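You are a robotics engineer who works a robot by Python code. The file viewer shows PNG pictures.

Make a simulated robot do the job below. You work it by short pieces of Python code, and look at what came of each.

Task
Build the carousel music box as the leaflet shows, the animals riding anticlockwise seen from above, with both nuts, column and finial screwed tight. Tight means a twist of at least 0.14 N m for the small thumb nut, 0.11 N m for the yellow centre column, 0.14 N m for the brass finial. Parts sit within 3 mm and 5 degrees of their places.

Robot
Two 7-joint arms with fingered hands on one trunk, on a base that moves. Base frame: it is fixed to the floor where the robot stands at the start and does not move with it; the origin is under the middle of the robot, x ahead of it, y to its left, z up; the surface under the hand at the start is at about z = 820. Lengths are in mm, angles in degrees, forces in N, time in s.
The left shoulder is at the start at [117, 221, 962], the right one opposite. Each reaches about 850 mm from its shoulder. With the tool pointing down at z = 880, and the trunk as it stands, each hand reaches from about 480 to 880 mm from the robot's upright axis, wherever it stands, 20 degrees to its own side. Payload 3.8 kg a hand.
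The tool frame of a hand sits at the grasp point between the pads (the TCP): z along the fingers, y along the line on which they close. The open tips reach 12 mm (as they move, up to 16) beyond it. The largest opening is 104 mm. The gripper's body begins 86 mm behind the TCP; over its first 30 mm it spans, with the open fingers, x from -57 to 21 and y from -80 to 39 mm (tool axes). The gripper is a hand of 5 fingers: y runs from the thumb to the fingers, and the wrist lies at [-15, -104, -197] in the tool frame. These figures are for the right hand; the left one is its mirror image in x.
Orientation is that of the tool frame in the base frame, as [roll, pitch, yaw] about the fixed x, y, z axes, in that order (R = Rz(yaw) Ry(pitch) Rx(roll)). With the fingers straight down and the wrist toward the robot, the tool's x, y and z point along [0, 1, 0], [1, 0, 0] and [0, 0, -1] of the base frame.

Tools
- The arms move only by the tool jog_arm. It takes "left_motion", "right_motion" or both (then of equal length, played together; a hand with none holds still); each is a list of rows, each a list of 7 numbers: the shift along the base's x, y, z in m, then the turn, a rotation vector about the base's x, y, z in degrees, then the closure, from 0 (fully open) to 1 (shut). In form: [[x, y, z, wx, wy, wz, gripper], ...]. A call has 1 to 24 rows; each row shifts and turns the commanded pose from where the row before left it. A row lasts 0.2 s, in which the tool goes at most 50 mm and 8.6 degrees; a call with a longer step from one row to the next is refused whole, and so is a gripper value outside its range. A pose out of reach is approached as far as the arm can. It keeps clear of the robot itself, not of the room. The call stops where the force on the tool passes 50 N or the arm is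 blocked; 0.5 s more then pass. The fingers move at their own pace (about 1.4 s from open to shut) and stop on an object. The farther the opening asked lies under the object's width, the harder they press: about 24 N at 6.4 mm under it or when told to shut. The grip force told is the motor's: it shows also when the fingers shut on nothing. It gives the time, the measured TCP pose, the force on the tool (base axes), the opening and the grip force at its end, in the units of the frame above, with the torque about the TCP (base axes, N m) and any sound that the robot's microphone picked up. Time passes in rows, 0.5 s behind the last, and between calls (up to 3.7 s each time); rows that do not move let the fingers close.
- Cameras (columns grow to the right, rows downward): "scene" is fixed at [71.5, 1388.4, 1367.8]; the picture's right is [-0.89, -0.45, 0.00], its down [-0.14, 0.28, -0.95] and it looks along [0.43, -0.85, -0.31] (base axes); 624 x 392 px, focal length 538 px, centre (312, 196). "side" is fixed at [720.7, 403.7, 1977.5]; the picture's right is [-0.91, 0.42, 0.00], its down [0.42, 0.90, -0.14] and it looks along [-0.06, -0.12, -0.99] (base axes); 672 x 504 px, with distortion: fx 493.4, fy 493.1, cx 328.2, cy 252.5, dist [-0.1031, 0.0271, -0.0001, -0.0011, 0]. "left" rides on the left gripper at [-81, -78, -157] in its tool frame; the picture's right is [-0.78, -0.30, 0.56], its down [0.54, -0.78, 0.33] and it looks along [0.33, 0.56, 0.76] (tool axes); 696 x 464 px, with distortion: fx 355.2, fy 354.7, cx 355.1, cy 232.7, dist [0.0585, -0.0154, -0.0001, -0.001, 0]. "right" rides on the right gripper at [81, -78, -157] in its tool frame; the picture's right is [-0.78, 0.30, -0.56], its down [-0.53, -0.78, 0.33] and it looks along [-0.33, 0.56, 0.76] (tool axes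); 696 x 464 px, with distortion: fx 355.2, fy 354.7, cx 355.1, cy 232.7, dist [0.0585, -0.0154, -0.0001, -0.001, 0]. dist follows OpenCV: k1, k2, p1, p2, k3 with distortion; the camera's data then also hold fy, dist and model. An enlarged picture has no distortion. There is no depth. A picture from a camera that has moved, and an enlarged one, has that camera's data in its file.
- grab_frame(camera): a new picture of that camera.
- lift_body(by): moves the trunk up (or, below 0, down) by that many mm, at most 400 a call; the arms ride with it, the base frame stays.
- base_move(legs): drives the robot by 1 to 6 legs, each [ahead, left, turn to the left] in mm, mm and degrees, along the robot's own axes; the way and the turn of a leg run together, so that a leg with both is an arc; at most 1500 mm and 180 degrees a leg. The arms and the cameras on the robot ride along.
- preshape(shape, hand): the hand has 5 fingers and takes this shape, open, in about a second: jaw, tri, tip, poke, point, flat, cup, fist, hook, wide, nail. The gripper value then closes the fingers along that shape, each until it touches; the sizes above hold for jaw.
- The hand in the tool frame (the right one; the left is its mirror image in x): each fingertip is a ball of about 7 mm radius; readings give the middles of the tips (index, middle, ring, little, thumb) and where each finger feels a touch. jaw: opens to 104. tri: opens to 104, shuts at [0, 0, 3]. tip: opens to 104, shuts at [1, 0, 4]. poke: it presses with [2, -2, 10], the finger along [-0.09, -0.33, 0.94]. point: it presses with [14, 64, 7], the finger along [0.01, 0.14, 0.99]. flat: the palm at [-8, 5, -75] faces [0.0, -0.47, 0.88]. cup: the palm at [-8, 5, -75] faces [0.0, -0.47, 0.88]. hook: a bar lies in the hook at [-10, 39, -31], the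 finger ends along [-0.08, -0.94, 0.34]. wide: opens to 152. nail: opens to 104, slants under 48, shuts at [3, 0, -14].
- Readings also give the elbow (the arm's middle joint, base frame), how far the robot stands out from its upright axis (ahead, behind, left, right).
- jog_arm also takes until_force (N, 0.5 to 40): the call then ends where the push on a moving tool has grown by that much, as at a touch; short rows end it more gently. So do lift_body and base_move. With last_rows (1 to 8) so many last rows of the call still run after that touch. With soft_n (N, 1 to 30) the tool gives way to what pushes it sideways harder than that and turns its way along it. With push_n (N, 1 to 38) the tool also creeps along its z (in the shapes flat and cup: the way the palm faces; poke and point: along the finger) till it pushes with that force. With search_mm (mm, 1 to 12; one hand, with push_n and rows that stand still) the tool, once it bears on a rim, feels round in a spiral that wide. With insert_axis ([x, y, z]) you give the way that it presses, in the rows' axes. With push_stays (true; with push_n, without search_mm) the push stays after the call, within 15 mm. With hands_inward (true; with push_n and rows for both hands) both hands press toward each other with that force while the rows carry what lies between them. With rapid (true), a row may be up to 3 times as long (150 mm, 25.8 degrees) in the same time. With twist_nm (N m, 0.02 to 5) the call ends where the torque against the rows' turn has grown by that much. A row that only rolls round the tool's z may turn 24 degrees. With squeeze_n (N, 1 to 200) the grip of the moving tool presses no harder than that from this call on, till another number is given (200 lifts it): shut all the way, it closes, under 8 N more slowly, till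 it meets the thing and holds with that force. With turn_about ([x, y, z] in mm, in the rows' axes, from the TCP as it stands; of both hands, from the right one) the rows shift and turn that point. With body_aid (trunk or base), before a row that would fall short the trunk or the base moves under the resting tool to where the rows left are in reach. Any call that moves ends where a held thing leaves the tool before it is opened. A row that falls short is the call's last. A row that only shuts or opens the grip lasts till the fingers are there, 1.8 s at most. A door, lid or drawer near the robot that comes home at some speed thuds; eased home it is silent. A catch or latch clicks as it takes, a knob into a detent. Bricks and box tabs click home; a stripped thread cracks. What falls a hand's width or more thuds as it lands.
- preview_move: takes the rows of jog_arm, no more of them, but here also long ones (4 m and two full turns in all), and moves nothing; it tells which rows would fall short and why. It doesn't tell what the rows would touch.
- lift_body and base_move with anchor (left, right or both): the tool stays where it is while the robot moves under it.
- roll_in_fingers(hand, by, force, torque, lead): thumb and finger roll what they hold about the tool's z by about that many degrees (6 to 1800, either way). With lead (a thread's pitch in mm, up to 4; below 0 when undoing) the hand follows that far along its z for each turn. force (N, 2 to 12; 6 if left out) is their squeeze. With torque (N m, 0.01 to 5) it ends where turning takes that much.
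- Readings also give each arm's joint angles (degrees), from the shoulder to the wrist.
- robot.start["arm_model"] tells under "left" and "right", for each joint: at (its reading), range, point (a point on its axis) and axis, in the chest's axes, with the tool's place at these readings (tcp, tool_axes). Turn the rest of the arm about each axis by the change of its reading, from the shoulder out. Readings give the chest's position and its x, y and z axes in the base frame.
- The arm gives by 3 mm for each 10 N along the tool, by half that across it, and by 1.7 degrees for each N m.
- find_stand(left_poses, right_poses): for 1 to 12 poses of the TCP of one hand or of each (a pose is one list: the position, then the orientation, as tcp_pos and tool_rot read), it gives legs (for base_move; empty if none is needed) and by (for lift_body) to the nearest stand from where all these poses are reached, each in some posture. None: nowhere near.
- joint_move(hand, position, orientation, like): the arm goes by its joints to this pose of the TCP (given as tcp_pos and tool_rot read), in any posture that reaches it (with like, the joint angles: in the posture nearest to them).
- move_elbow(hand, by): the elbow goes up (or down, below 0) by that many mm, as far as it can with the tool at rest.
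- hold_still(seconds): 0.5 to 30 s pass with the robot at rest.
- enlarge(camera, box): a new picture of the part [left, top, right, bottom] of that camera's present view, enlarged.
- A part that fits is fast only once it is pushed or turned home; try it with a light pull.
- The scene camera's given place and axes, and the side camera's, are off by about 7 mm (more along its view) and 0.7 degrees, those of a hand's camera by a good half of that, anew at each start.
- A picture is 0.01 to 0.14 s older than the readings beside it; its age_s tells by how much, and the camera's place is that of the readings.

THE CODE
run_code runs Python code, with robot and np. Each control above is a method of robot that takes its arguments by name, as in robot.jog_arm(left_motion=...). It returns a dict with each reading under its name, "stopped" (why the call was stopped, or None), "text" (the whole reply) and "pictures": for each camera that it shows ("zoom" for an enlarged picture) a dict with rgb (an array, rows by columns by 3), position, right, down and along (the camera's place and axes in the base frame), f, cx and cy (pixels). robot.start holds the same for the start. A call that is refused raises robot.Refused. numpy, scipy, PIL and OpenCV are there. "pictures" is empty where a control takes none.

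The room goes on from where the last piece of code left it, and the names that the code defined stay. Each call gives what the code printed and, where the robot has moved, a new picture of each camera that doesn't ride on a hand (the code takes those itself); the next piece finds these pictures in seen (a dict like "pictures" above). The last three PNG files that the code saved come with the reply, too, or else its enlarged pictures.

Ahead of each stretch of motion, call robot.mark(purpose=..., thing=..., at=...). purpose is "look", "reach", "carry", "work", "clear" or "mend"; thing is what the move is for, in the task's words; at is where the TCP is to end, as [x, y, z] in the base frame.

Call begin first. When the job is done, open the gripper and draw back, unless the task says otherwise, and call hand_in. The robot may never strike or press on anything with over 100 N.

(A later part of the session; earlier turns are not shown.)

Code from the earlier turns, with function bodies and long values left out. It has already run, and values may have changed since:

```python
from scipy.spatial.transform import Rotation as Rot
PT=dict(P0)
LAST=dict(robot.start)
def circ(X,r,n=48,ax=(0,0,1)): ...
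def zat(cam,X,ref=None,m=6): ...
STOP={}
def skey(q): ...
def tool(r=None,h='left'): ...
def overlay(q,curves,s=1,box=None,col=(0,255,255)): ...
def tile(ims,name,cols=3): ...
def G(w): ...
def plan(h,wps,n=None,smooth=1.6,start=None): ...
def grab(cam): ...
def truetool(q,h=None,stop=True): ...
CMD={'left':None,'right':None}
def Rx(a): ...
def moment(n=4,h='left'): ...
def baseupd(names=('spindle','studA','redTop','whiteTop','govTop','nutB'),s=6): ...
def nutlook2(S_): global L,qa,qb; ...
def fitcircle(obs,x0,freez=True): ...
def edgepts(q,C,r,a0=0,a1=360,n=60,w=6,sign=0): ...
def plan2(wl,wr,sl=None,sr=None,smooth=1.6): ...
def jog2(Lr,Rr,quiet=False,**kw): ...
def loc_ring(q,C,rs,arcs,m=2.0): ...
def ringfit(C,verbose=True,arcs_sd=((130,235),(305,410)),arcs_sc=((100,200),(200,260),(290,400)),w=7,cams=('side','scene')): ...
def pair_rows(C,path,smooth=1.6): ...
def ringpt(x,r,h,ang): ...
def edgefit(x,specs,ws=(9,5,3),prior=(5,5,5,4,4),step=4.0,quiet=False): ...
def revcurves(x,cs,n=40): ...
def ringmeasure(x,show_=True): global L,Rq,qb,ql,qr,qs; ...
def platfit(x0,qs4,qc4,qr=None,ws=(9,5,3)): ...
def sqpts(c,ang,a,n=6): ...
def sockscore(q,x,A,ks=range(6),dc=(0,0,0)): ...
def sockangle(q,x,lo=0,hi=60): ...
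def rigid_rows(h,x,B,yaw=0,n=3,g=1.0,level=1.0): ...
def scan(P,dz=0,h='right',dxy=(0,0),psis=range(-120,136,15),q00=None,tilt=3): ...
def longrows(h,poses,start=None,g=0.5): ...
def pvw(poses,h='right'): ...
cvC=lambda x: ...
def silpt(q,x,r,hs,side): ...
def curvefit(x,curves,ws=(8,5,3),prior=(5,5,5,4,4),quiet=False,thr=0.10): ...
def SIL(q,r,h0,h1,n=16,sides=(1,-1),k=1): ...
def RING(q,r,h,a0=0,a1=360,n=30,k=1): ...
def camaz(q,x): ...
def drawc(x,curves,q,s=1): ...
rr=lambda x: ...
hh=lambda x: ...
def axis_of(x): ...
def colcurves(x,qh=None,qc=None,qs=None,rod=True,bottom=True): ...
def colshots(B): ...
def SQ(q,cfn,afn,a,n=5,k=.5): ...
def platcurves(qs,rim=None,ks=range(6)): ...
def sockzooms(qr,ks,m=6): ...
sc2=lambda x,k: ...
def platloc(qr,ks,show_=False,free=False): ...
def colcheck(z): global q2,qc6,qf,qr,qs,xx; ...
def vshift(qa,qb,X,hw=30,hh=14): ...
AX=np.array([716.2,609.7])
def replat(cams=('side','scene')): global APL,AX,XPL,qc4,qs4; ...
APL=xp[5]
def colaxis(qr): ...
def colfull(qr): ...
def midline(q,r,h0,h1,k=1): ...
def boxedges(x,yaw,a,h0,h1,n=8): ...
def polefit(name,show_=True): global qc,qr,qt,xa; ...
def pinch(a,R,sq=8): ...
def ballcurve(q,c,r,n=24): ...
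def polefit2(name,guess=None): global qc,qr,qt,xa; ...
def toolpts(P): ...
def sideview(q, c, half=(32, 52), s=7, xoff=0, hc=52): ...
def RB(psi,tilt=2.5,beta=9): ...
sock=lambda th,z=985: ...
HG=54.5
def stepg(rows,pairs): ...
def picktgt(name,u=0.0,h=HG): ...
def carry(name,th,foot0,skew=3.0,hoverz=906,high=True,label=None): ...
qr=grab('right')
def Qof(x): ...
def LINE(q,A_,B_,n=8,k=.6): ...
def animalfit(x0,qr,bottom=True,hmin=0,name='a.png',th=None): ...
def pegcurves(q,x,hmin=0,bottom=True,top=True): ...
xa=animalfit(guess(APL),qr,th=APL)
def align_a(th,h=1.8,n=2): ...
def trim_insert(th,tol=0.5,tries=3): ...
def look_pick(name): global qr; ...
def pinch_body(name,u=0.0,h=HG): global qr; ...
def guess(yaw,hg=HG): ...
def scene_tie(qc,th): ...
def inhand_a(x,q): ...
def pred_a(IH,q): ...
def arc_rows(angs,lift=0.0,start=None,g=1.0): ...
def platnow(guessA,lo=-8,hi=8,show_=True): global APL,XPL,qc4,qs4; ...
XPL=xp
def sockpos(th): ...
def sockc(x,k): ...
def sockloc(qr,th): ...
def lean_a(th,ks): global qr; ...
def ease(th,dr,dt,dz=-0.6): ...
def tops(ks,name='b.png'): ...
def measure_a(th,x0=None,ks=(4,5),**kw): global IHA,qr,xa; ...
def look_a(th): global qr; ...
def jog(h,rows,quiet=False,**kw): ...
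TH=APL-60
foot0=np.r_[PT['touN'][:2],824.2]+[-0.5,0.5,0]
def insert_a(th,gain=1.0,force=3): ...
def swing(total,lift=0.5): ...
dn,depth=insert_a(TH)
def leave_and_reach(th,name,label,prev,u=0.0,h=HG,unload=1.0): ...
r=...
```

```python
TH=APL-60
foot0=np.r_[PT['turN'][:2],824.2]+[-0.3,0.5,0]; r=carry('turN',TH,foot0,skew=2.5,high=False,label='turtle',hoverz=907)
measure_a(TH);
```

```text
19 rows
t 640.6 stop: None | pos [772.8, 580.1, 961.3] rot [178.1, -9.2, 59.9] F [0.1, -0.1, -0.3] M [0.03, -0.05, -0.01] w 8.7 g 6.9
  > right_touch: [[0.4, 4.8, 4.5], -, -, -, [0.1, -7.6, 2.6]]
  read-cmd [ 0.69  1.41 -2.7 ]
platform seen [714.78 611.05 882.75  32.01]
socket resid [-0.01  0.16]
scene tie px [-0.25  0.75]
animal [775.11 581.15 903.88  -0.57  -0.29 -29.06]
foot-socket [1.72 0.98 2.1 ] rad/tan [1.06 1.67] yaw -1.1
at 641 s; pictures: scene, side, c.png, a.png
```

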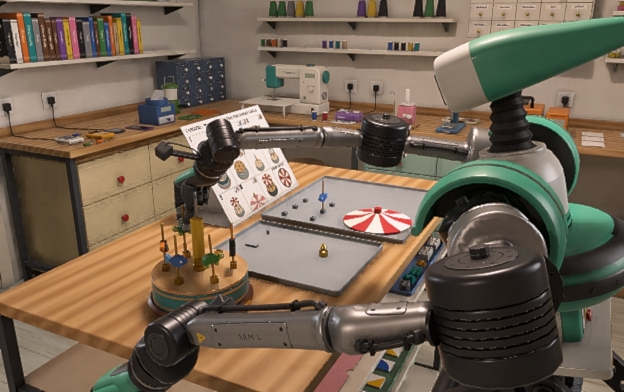

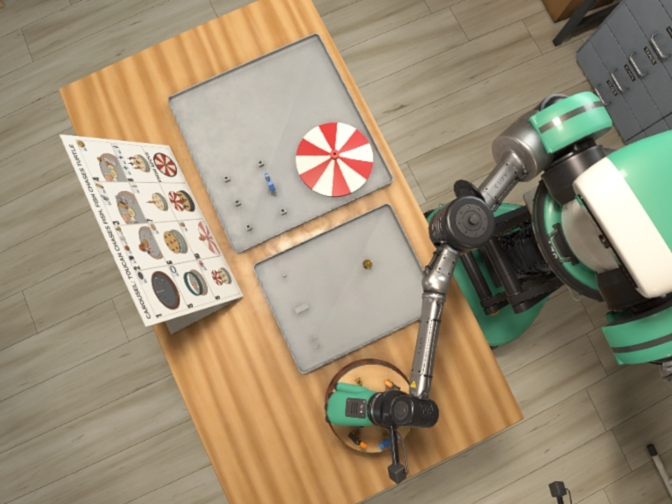

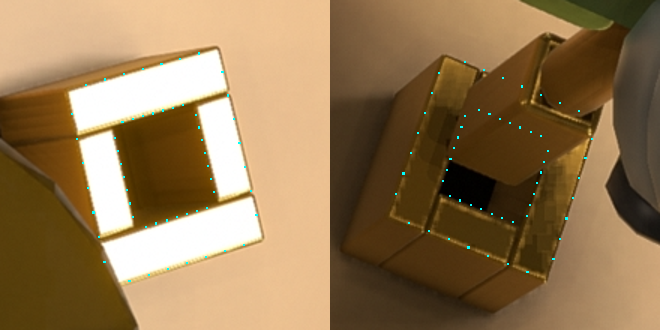

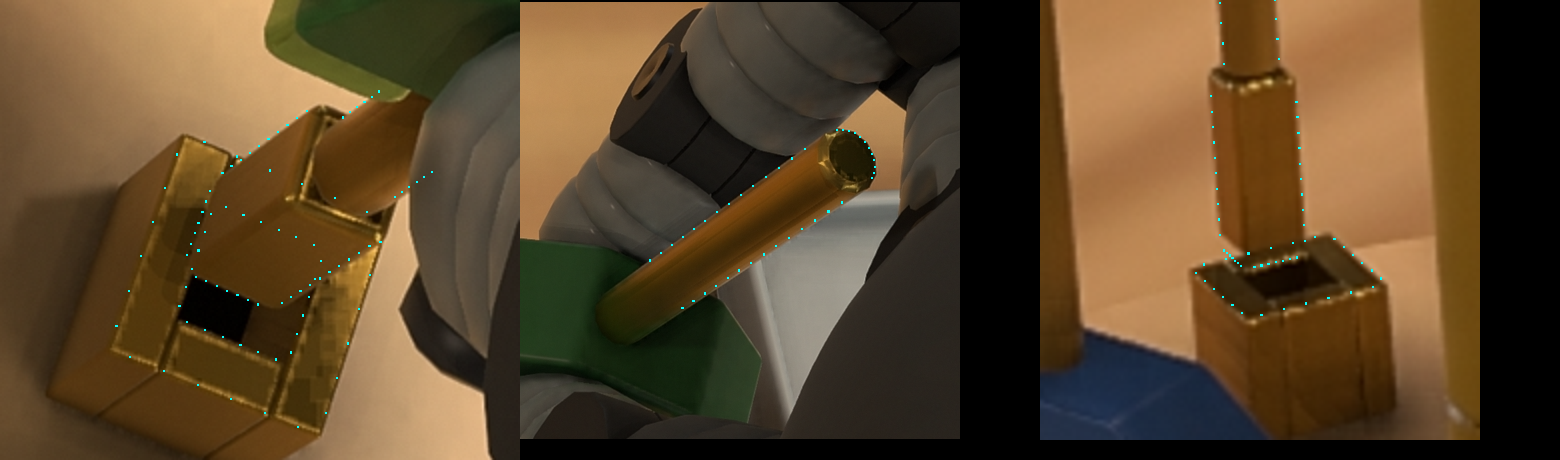

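```python
measure_a(TH,np.r_[xa[:2],905.25,xa[3:]],zsig=0.35)
e=xa[:3]-sockpos(TH)
if np.linalg.norm(e[:2])<2.6:
    dn,depth=insert_a(TH)
    if dn>depth-1.8:
        swing(31.5-TH+2.5); platnow(31.5); look_a(APL)
    else: look_a(TH)
```

```text
platform seen [714.78 611.06 882.76  32.01]
socket resid [-0.03  0.14]
scene tie px [-0.5   0.75]
animal [774.77 581.51 905.3   -0.68   0.13 -28.37]
foot-socket [1.38 1.34 3.53] rad/tan [0.59 1.83] yaw -0.4
t 643.1 stop: None | pos [772.5, 578.2, 945.3] rot [178.1, -9.2, 59.9] F [-0.4, -0.4, 0.5] M [-0.04, 0.02, 0.0] w 8.7 g 6.8
  > right_touch: [[1.0, 4.7, 3.7], -, -, -, [0.0, -7.2, 3.4]]
  read-cmd [ 1.81  0.31 -0.77]
went down 16.0 of 15.9
t 647.0 stop: None | pos [770.9, 647.2, 944.5] rot [177.8, -9.1, 121.9] F [0.1, -0.6, 0.2] M [-0.01, 0.0, 0.02] w 8.7 g 7.0
  > right_touch: [[1.4, 4.8, 3.8], -, -, -, [0.8, -7.0, 2.7]]
  read-cmd [ 1.95  0.73 -2.07]
fit [714.86 611.53 881.99  -0.69  -0.05] +- [0.07 0.06 0.05 0.04 0.04] [('si', 37, 0.16), ('sc', 77, 0.23), ('sc', 30, 0.15)]
angle 31.7 32.3
at 648 s; pictures: scene, side, a.png, c.png, b.png
```

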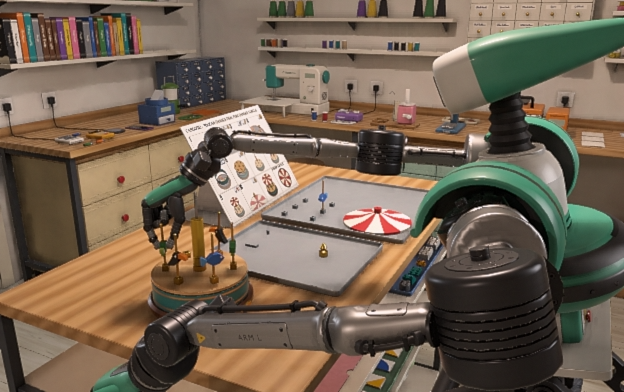

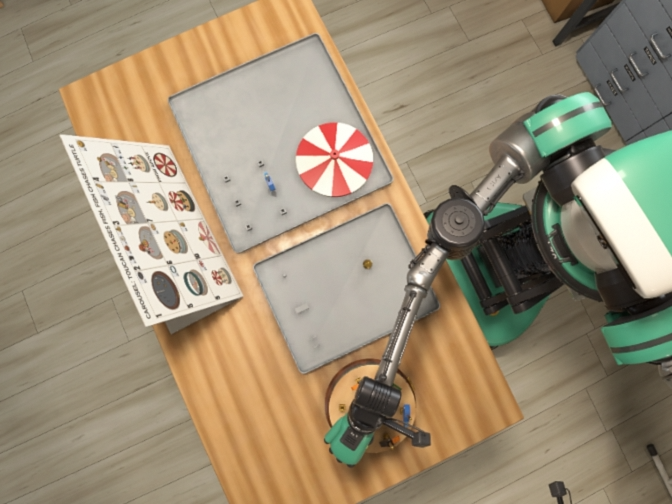

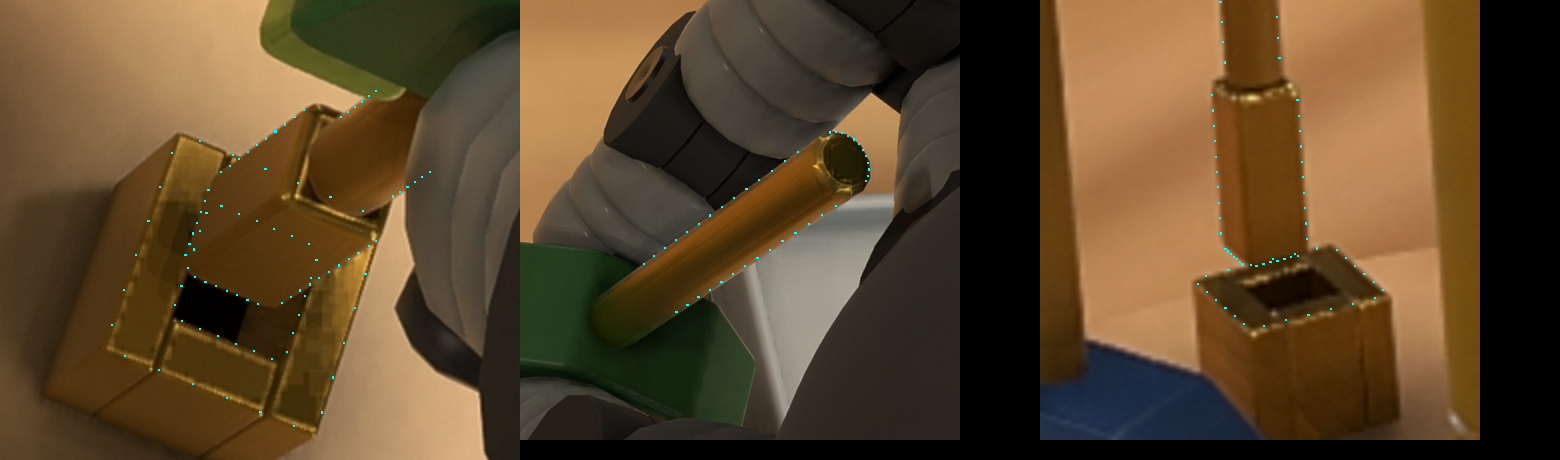

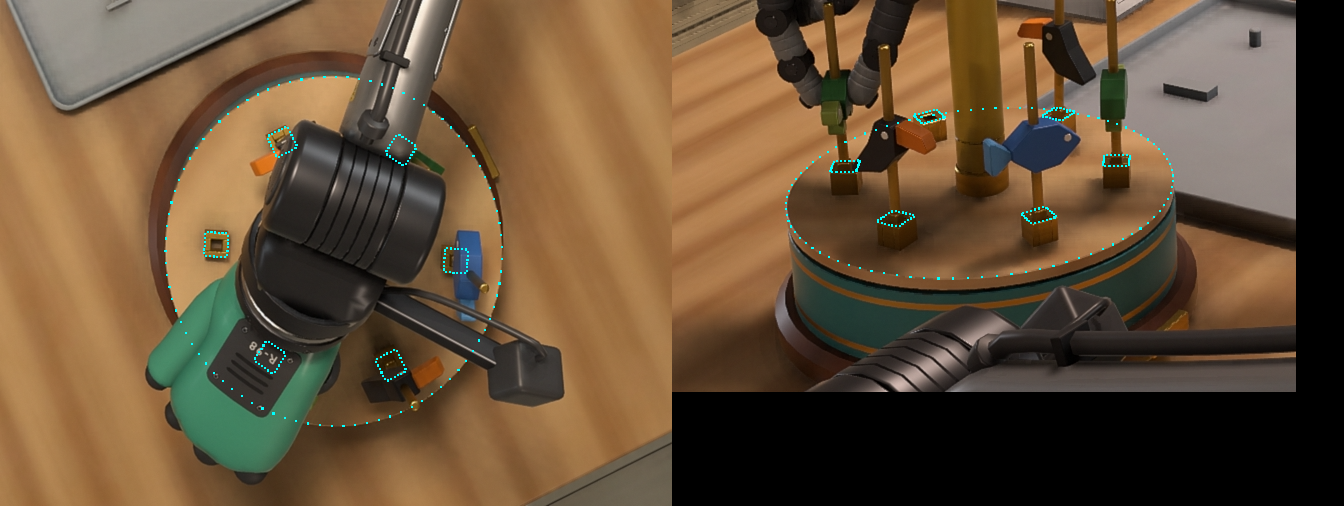

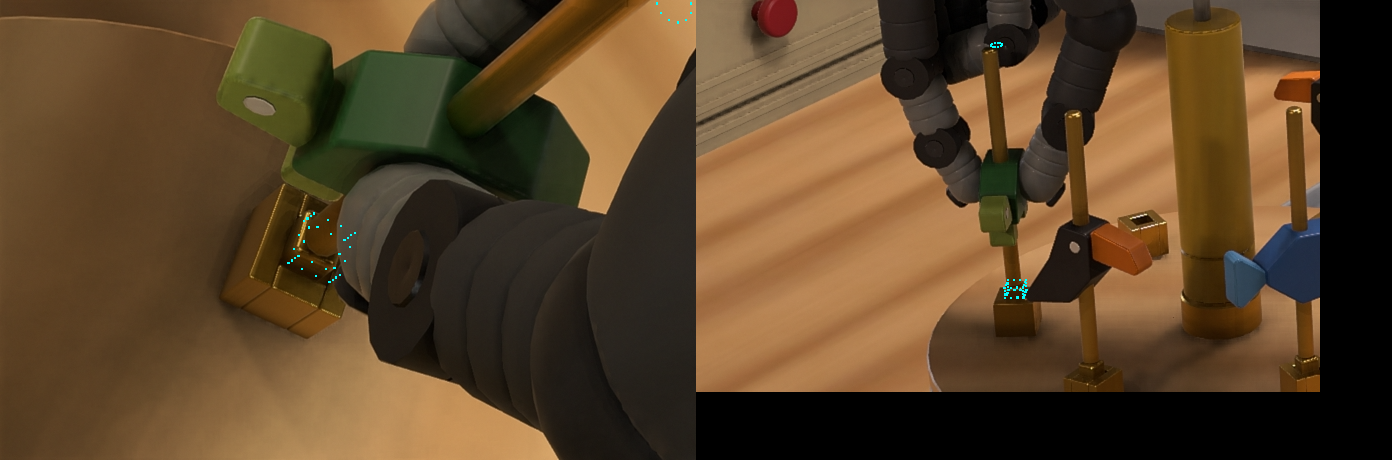

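```python
ease(APL,-0.8,-2.2,-0.5)
r=leave_and_reach(APL,'fishN','fish','turtle',1.0,53.5)
platnow(APL,-5,5)
if r and not r['stopped']: r=pinch_body('fishN',1.0,53.5)
look_pick('fishN'); tops([0,1,2,3,4])
```

```text
t 653.7 stop: None | pos [716.8, 51.9, 924.9] rot [178.1, -8.9, 90.9] F [0.1, -0.4, 0.5] M [0.03, -0.01, 0.0] w 28.3 g 0.0
  read-cmd [ 2.18  0.33 -0.1 ]
t 656.0 stop: None | pos [714.8, 54.6, 879.4] rot [178.1, -9.0, 90.9] F [0.1, 0.0, -0.1] M [-0.01, 0.03, -0.04] w 28.3 g 0.1
  read-cmd [ 1.26  3.19 -1.54]
fit [715.1  611.4  882.06  -0.1    0.01] +- [0.05 0.05 0.05 0.04 0.03] [('si', 55, 0.14), ('sc', 79, 0.13), ('sc', 30, 0.14)]
angle 31.3 31.5
score 1.14 offset [-1.04 -1.16  1.48]
t 657.5 stop: None | pos [712.3, 51.2, 880.6] rot [178.2, -8.9, 90.9] F [0.6, -0.1, -0.1] M [-0.02, -0.01, -0.02] w 6.3 g 7.4
  > right_touch: [[2.2, 4.3, 5.0], -, -, -, [0.6, -8.5, 3.7]]
  read-cmd [-0.2   0.95 -1.82]
[1.9, 8.4, 4.6] [-0.7, -13.7, 2.6]
cam tool [714.38  53.13 882.69]
31 score 0.97 top off radial/tangential [-0.35 -5.24]
91 score 0.99 top off radial/tangential [-0.06 -0.24]
151 score 0.95 top off radial/tangential [0.04 0.15]
211 score 1.07 top off radial/tangential [ 0.06 -5.01]
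271 score 1.18 top off radial/tangential [ 0.19 -5.07]
at 658 s; pictures: scene, side, c.png, a.png, b.png
```

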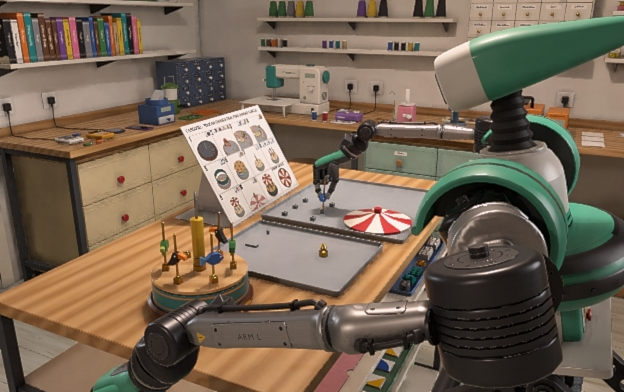

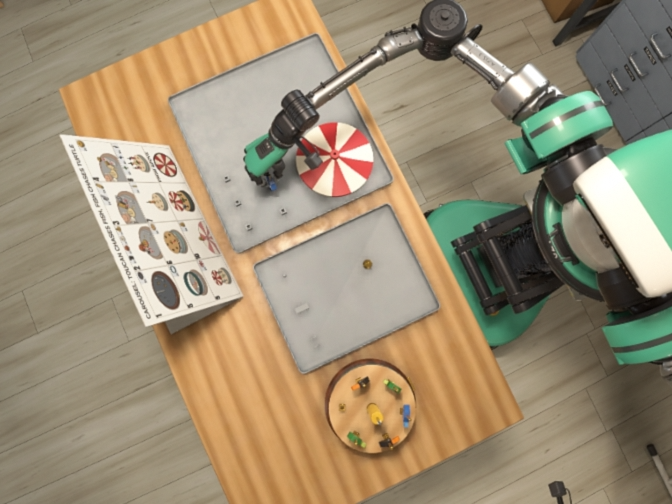

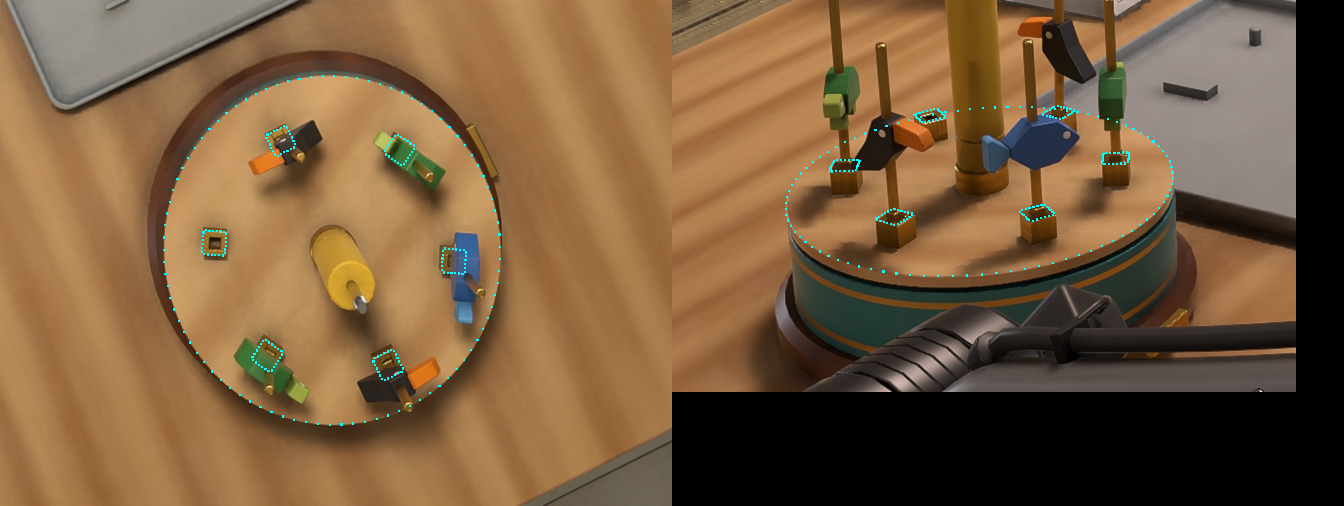

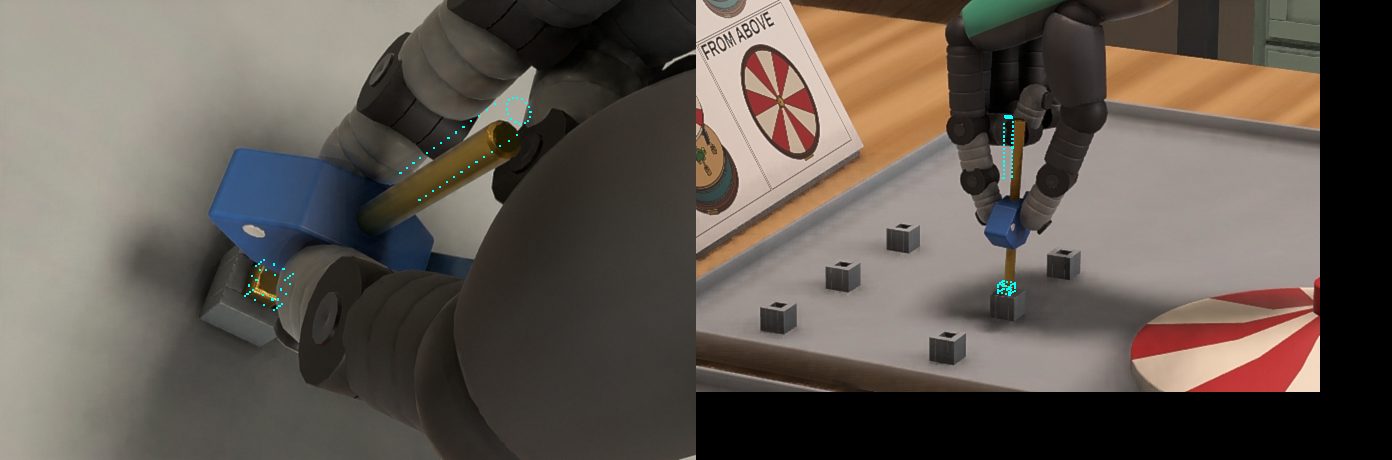

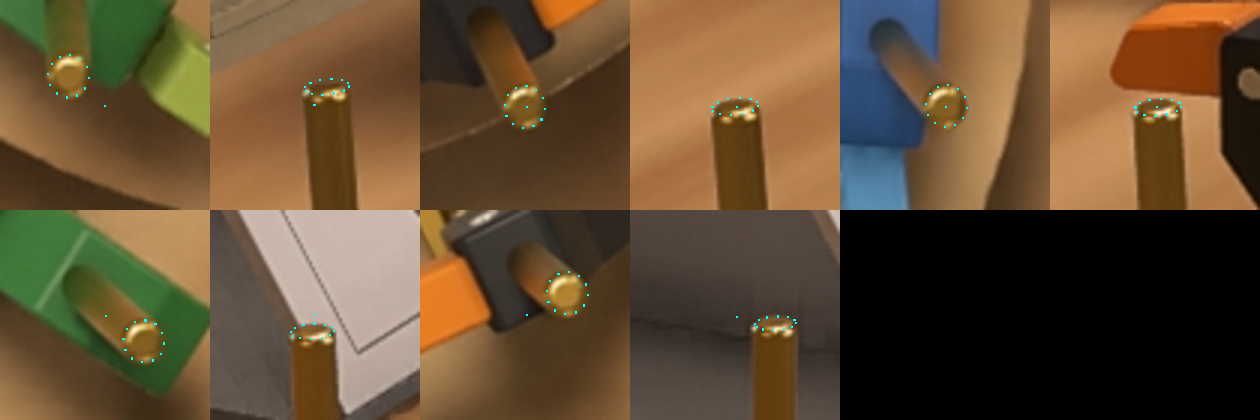

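```python
TH=APL-60
foot0=np.r_[PT['fishN'][:2],824.2]+[-0.5,0.5,0]; r=carry('fishN',TH,foot0,skew=2.5,high=False,label='fish',hoverz=908.5)
measure_a(TH,ks=(5,));
```

```text
20 rows
t 662.1 stop: None | pos [772.3, 581.3, 964.7] rot [178.1, -8.9, 59.1] F [-0.8, 0.0, -0.1] M [0.02, 0.03, 0.06] w 8.3 g 6.8
  > right_touch: [[1.0, 4.3, 3.7], -, -, -, [0.8, -7.6, 1.8]]
  read-cmd [ 1.61  1.46 -0.2 ]
platform seen [715.92 611.1  882.45  31.3 ]
socket resid [0.01 0.01]
scene tie px [0.   1.25]
animal [774.76 581.99 908.58  -3.66   1.39 -32.4 ]
foot-socket [1.66 2.36 8.22] rad/tan [0.32 2.86] yaw -3.7
at 662 s; pictures: scene, side, c.png, a.png
```

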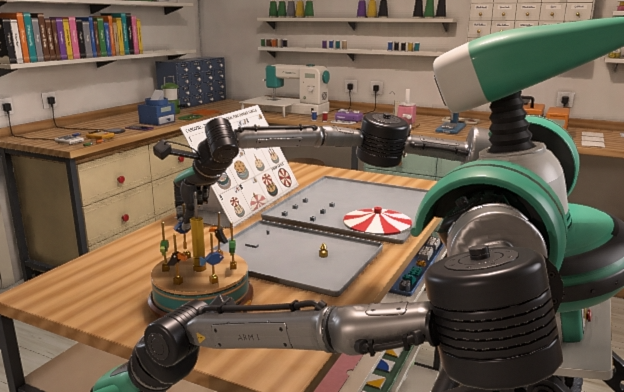

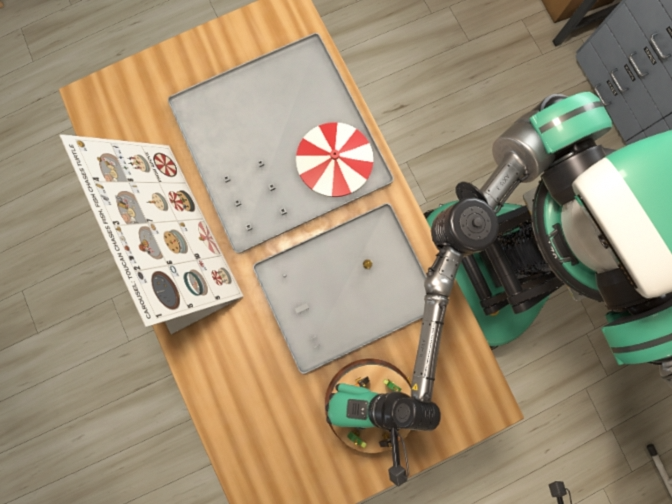

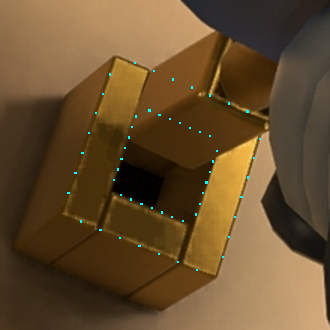

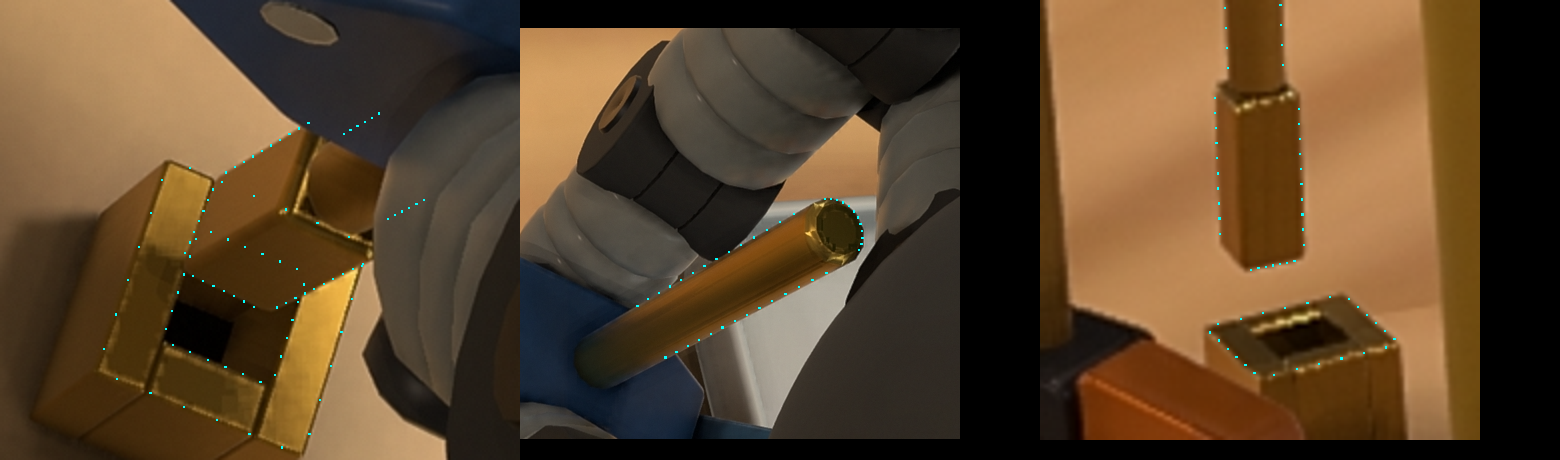

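```python
align_a(TH,h=5.5,n=3); measure_a(TH,'pred',ks=(5,),zsig=1.5);
```

```text
t 663.1 stop: None | pos [773.7, 579.1, 960.9] rot [-178.7, -8.5, 61.3] F [0.3, -0.4, -0.3] M [-0.02, 0.02, 0.03] w 8.3 g 7.0
  > right_touch: [[1.5, 3.8, 4.7], -, -, -, [1.8, -8.7, 1.8]]
  read-cmd [ 1.7   2.68 -1.31]
platform seen [712.28 611.64 882.46  31.3 ]
socket resid [-0.04  0.07]
pred [775.05 578.92 905.43  -0.54   0.29 -29.6 ]
scene tie px [0.   1.25]
animal [773.68 578.72 904.35   1.23  -1.62 -30.89]
foot-socket [ 0.59 -0.92  3.99] rad/tan [ 0.96 -0.52] yaw -2.2
at 663 s; pictures: scene, side, c.png, a.png
```

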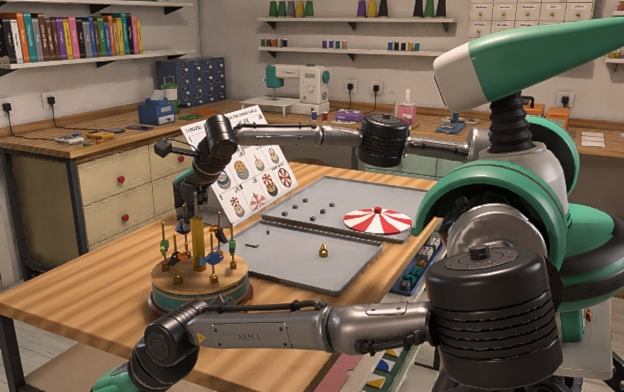

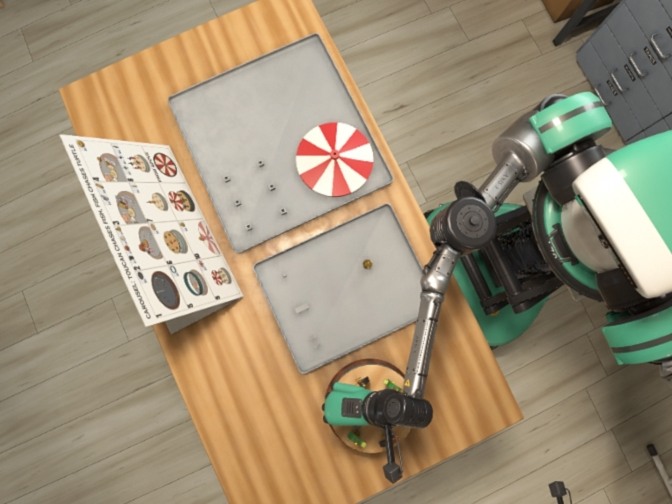

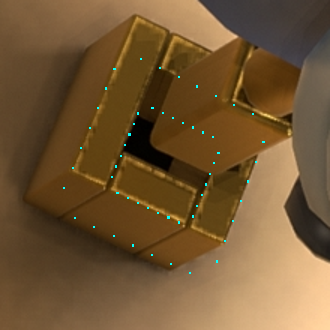

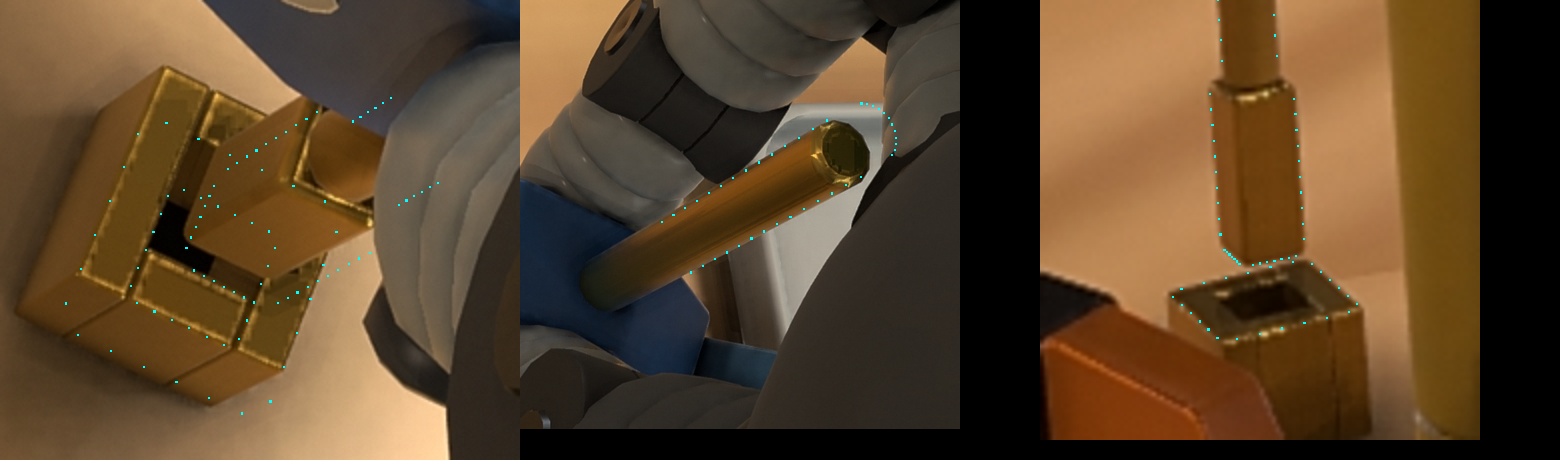

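```python
STOP[skey(qr)]=np.array([0.1,1.2,-0.4,0,0,0]); sockloc(qr,TH); sockloc(qr,TH)
xa=animalfit(np.r_[772.6,580.0,904.5,-0.5,0.3,-29.6],qr,th=TH,zsig=0.8); e=xa[:3]-sockpos(TH)
print('foot-socket',e,'rad/tan',Rot.from_euler('z',-TH,degrees=True).apply(e)[:2],'yaw',round(xa[5]-TH,1))
```

```text
socket resid [-0.1   0.11]
socket resid [-0.02 -0.01]
scene tie px [0.  1.5]
animal [772.49 580.13 904.67  -0.45   0.08 -28.78]
foot-socket [-0.61  0.5   4.3 ] rad/tan [-0.77  0.14] yaw -0.1
at 663 s; pictures: a.png
```

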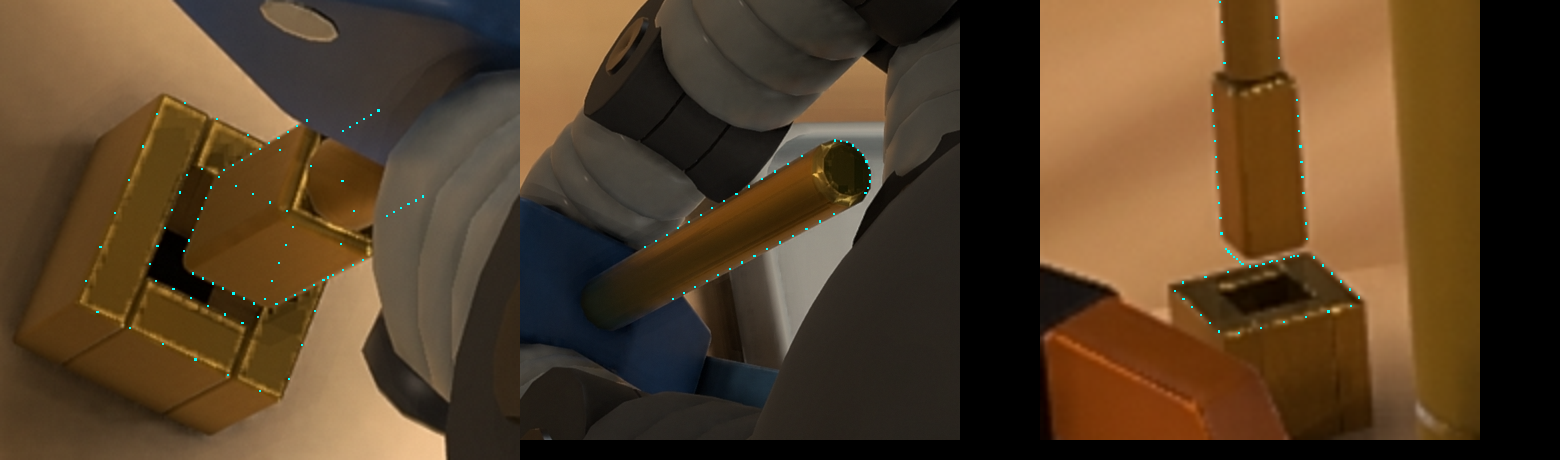

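```python
xa[:3]+=[-0.15,0.2,0.7]
dn,depth=insert_a(TH); look_a(TH)
```

```text
t 665.8 stop: None | pos [773.4, 577.2, 943.1] rot [-178.8, -8.6, 61.3] F [0.0, -1.2, 1.0] M [0.03, 0.03, 0.01] w 8.3 g 7.0
  > right_touch: [[1.6, 4.2, 4.0], -, -, -, [1.0, -7.5, 1.6]]
  read-cmd [0.45 1.52 0.29]
went down 17.8 of 17.4
at 666 s; pictures: scene, side, b.png
```

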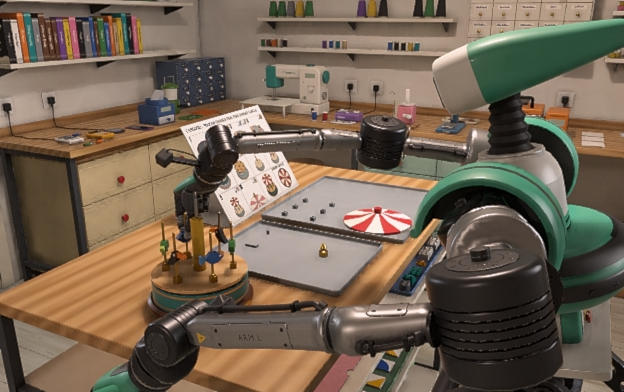

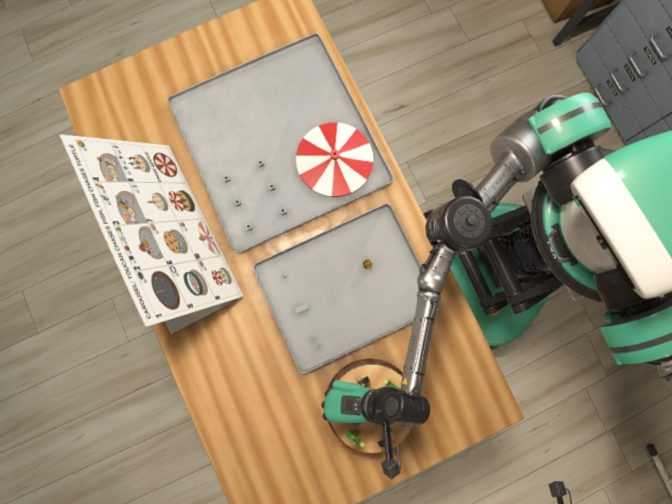

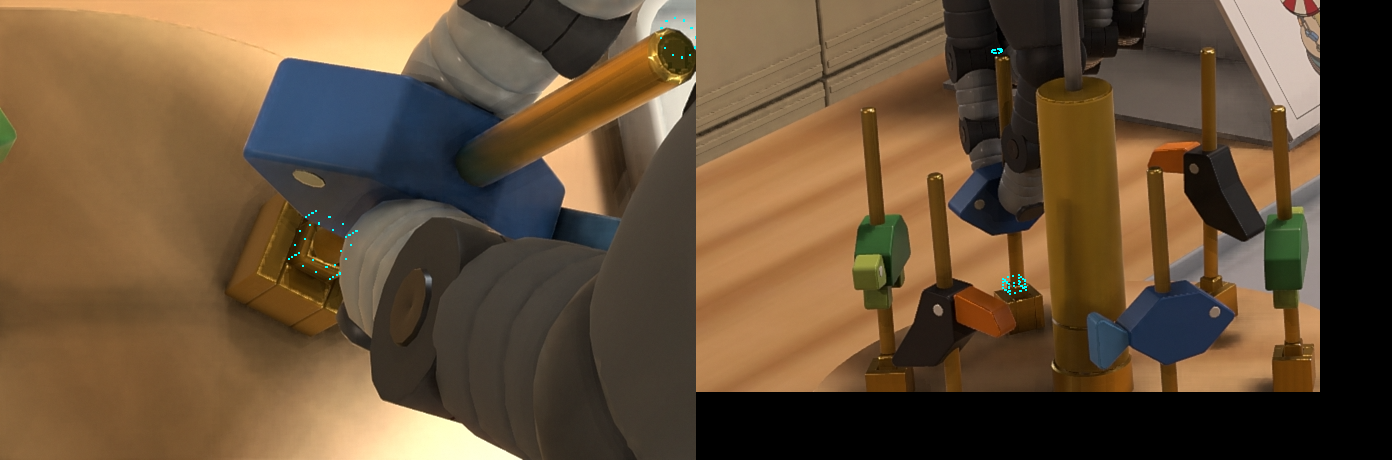

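```python
ease(TH,0.9,0.3,-0.3)
p0,R0=CMD['right']; robot.mark(purpose='clear',thing='fish',at=(p0+[0,0,64]).round().tolist())
rows=[[0,0,0,0,0,0,G(28)]]*2+stepg(plan('right',[dict(d=[0,0,12],v=10),dict(d=[0,0,52],v=26)],start=(p0,R0),smooth=0.8),[(0,28)])
r=jog('right',rows,quiet=True)
PCL=np.array([1.0,0.5,3.6])
def poletop(th): return ringpt(XPL,66.16,105.8,th)[0]
def fwd(th): return np.array([-np.sin(np.radians(th)),np.cos(np.radians(th)),0])
def nudge_start(th,psi,beta=4):
    R=RB(psi,2,beta); return poletop(th)-18.5*fwd(th)-[0,0,5.5]-R@PCL,R
def nudge(th):
    p,R=tool(h='right'); c=0.5*(p+truetool(grab('right'),stop=False)[0])+R@PCL; e=poletop(th)-8.6*fwd(th)-c; e[2]=0; print('push',e,'ball z',c[2])
    if np.linalg.norm(e)>15: return None
    side=e-fwd(th)*(e@fwd(th)); al=e-side
    rows=[[*((side+al/4)/1000),0,0,0,1.0]]+[[*(al/4000),0,0,0,1.0]]*3+[[0,0,0,0,0,0,1.0]]+[[*((-2*fwd(th)+[0,0,5])/1000),0,0,0,1.0],[*((-2*fwd(th)+[0,0,16])/1000),0,0,0,1.0]]
    return jog('right',rows)
st,Rn=nudge_start(APL,22,8); robot.mark(purpose='mend',thing='turtle',at=st.round().tolist())
rows=plan('right',[dict(p=[783,606,1007],R=RB(-3,1,8.5),v=20),dict(p=st+[0,0,19],R=Rn,v=20),dict(p=st,v=10)],start=CMD['right'],smooth=1.2); rows=stepg(rows,[(0,0)])
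print(robot.preview_move(right_motion=rows)['text'].split('\n')[0]); r=jog('right',rows,squeeze_n=5)
qr=grab('right'); T0=poletop(APL); q1=zat('right',T0,qr,3); qc=zat('scene',T0,None,6)
tile([overlay(q1,[circ(T0,2.3)]),overlay(qc,[circ(T0,2.3)])],'a.png',2)
```

```text
every row is in reach
t 671.5 stop: None | pos [782.6, 626.7, 984.2] rot [178.8, -8.0, 112.0] F [-0.3, 0.2, -1.0] M [0.01, 0.01, -0.02] w 0.0 g 4.9
  read-cmd [ 1.56 -1.66 -1.66]
at 671 s; pictures: scene, side, a.png
```

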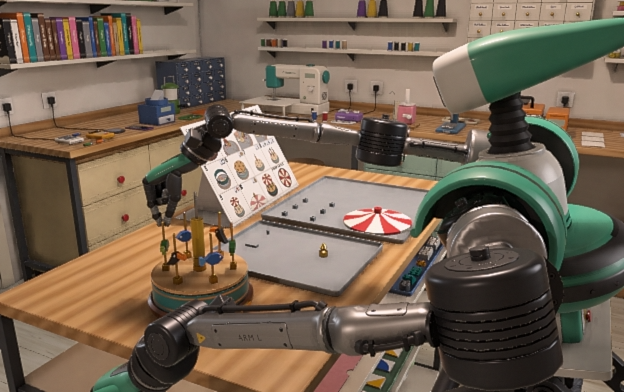

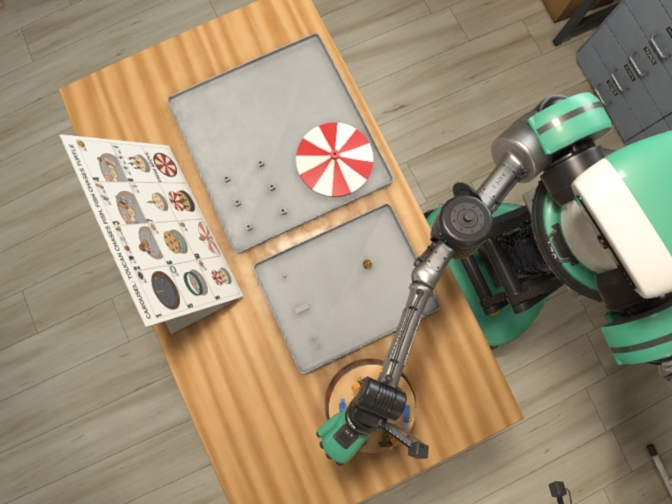

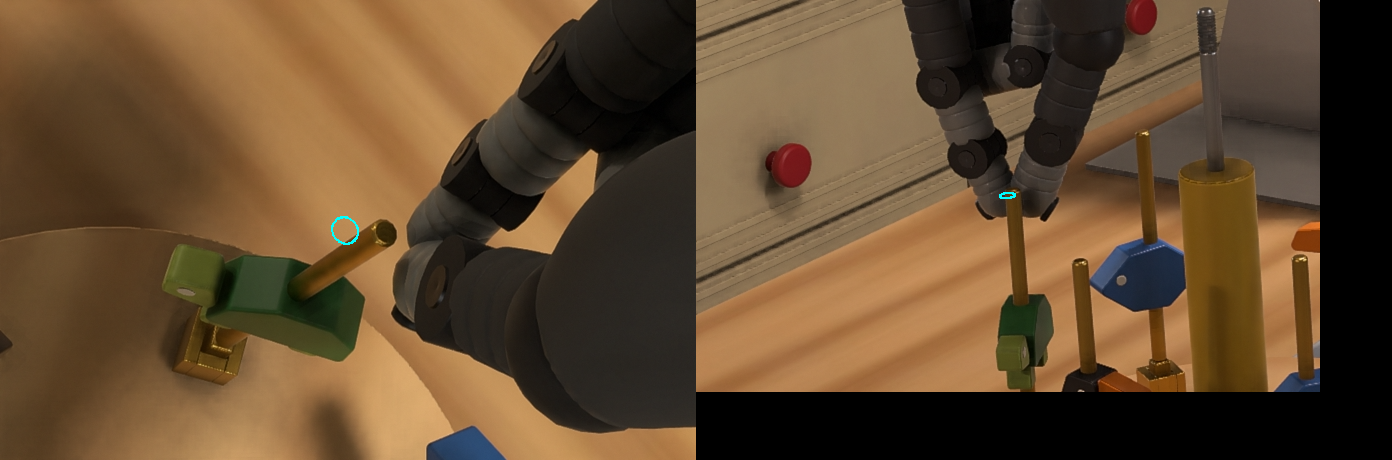

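```python
platnow(APL,-4,4,False); nudge(APL)
qr=grab('right'); T0=poletop(APL); q1=zat('right',T0,qr,3); qc=zat('scene',T0,None,6)
tile([overlay(q1,[circ(T0,2.3)]),overlay(qc,[circ(T0,2.3)])],'a.png',2)
```

```text
fit [714.95 611.14 881.99  -0.07  -0.1 ] +- [0.06 0.06 0.06 0.06 0.04] [('si', 42, 0.18), ('sc', 78, 0.24), ('sc', 30, 0.15)]
angle 30.5 30.3
push [-7.15  7.64  0.  ] ball z 981.5068620059297
t 673.3 stop: None | pos [776.9, 632.3, 1004.0] rot [178.8, -8.0, 112.1] F [0.0, 0.2, 0.6] M [0.02, 0.01, 0.0] w 0.0 g 4.9
  read-cmd [ 0.98 -0.26 -2.86]
at 673 s; pictures: scene, side, a.png
```

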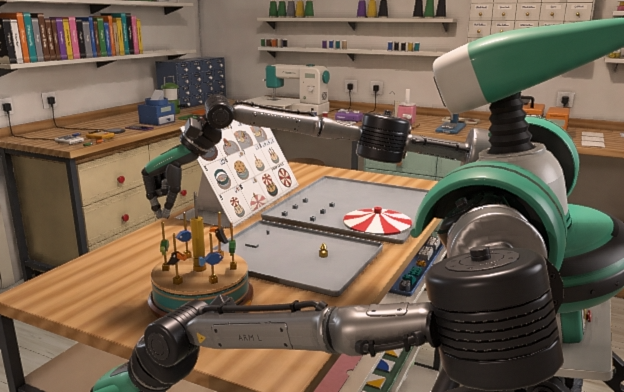

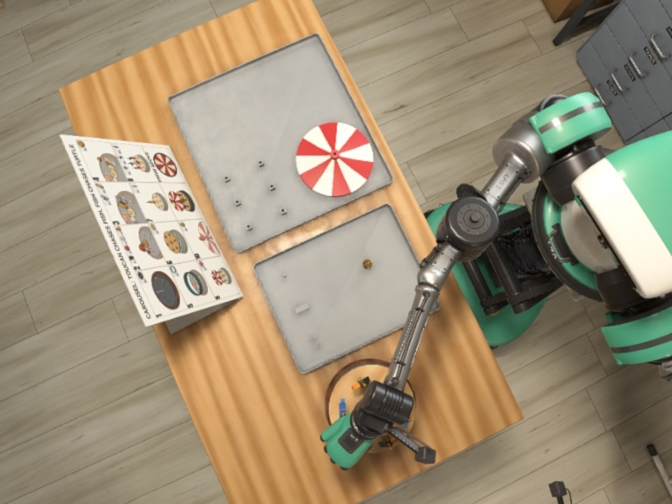

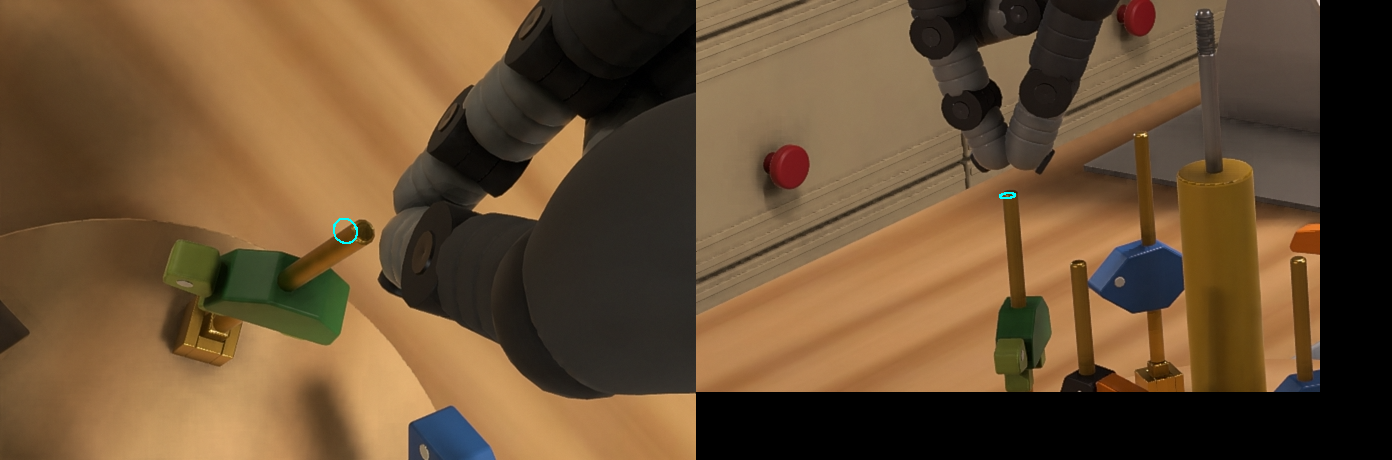

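```python
qr=grab('right'); q1=zat('right',T0,qr,3); qc=zat('scene',T0,None,6)
tile([overlay(q1,[circ(T0,2.3)]),overlay(qc,[circ(T0,2.3)])],'a.png',2); print(LAST['time']); e=lean_a(APL,[0,1,5]); tops([1,2,3,4,5])
```

```text
673.3
platform seen [715.47 611.71 881.19  30.44]
score 1.12 top off by [ 2.65 -3.1 ] radial/tangential [ 0.71 -4.01]
90 score 0.8 top off radial/tangential [ 0.8  -0.71]
150 score 0.85 top off radial/tangential [-0.07 -0.48]
210 score 0.53 top off radial/tangential [3.69 5.21]
270 score 1.2 top off radial/tangential [-0.15 -5.08]
330 score 1.23 top off radial/tangential [0.08 0.23]
at 673 s; pictures: a.png, b.png
```

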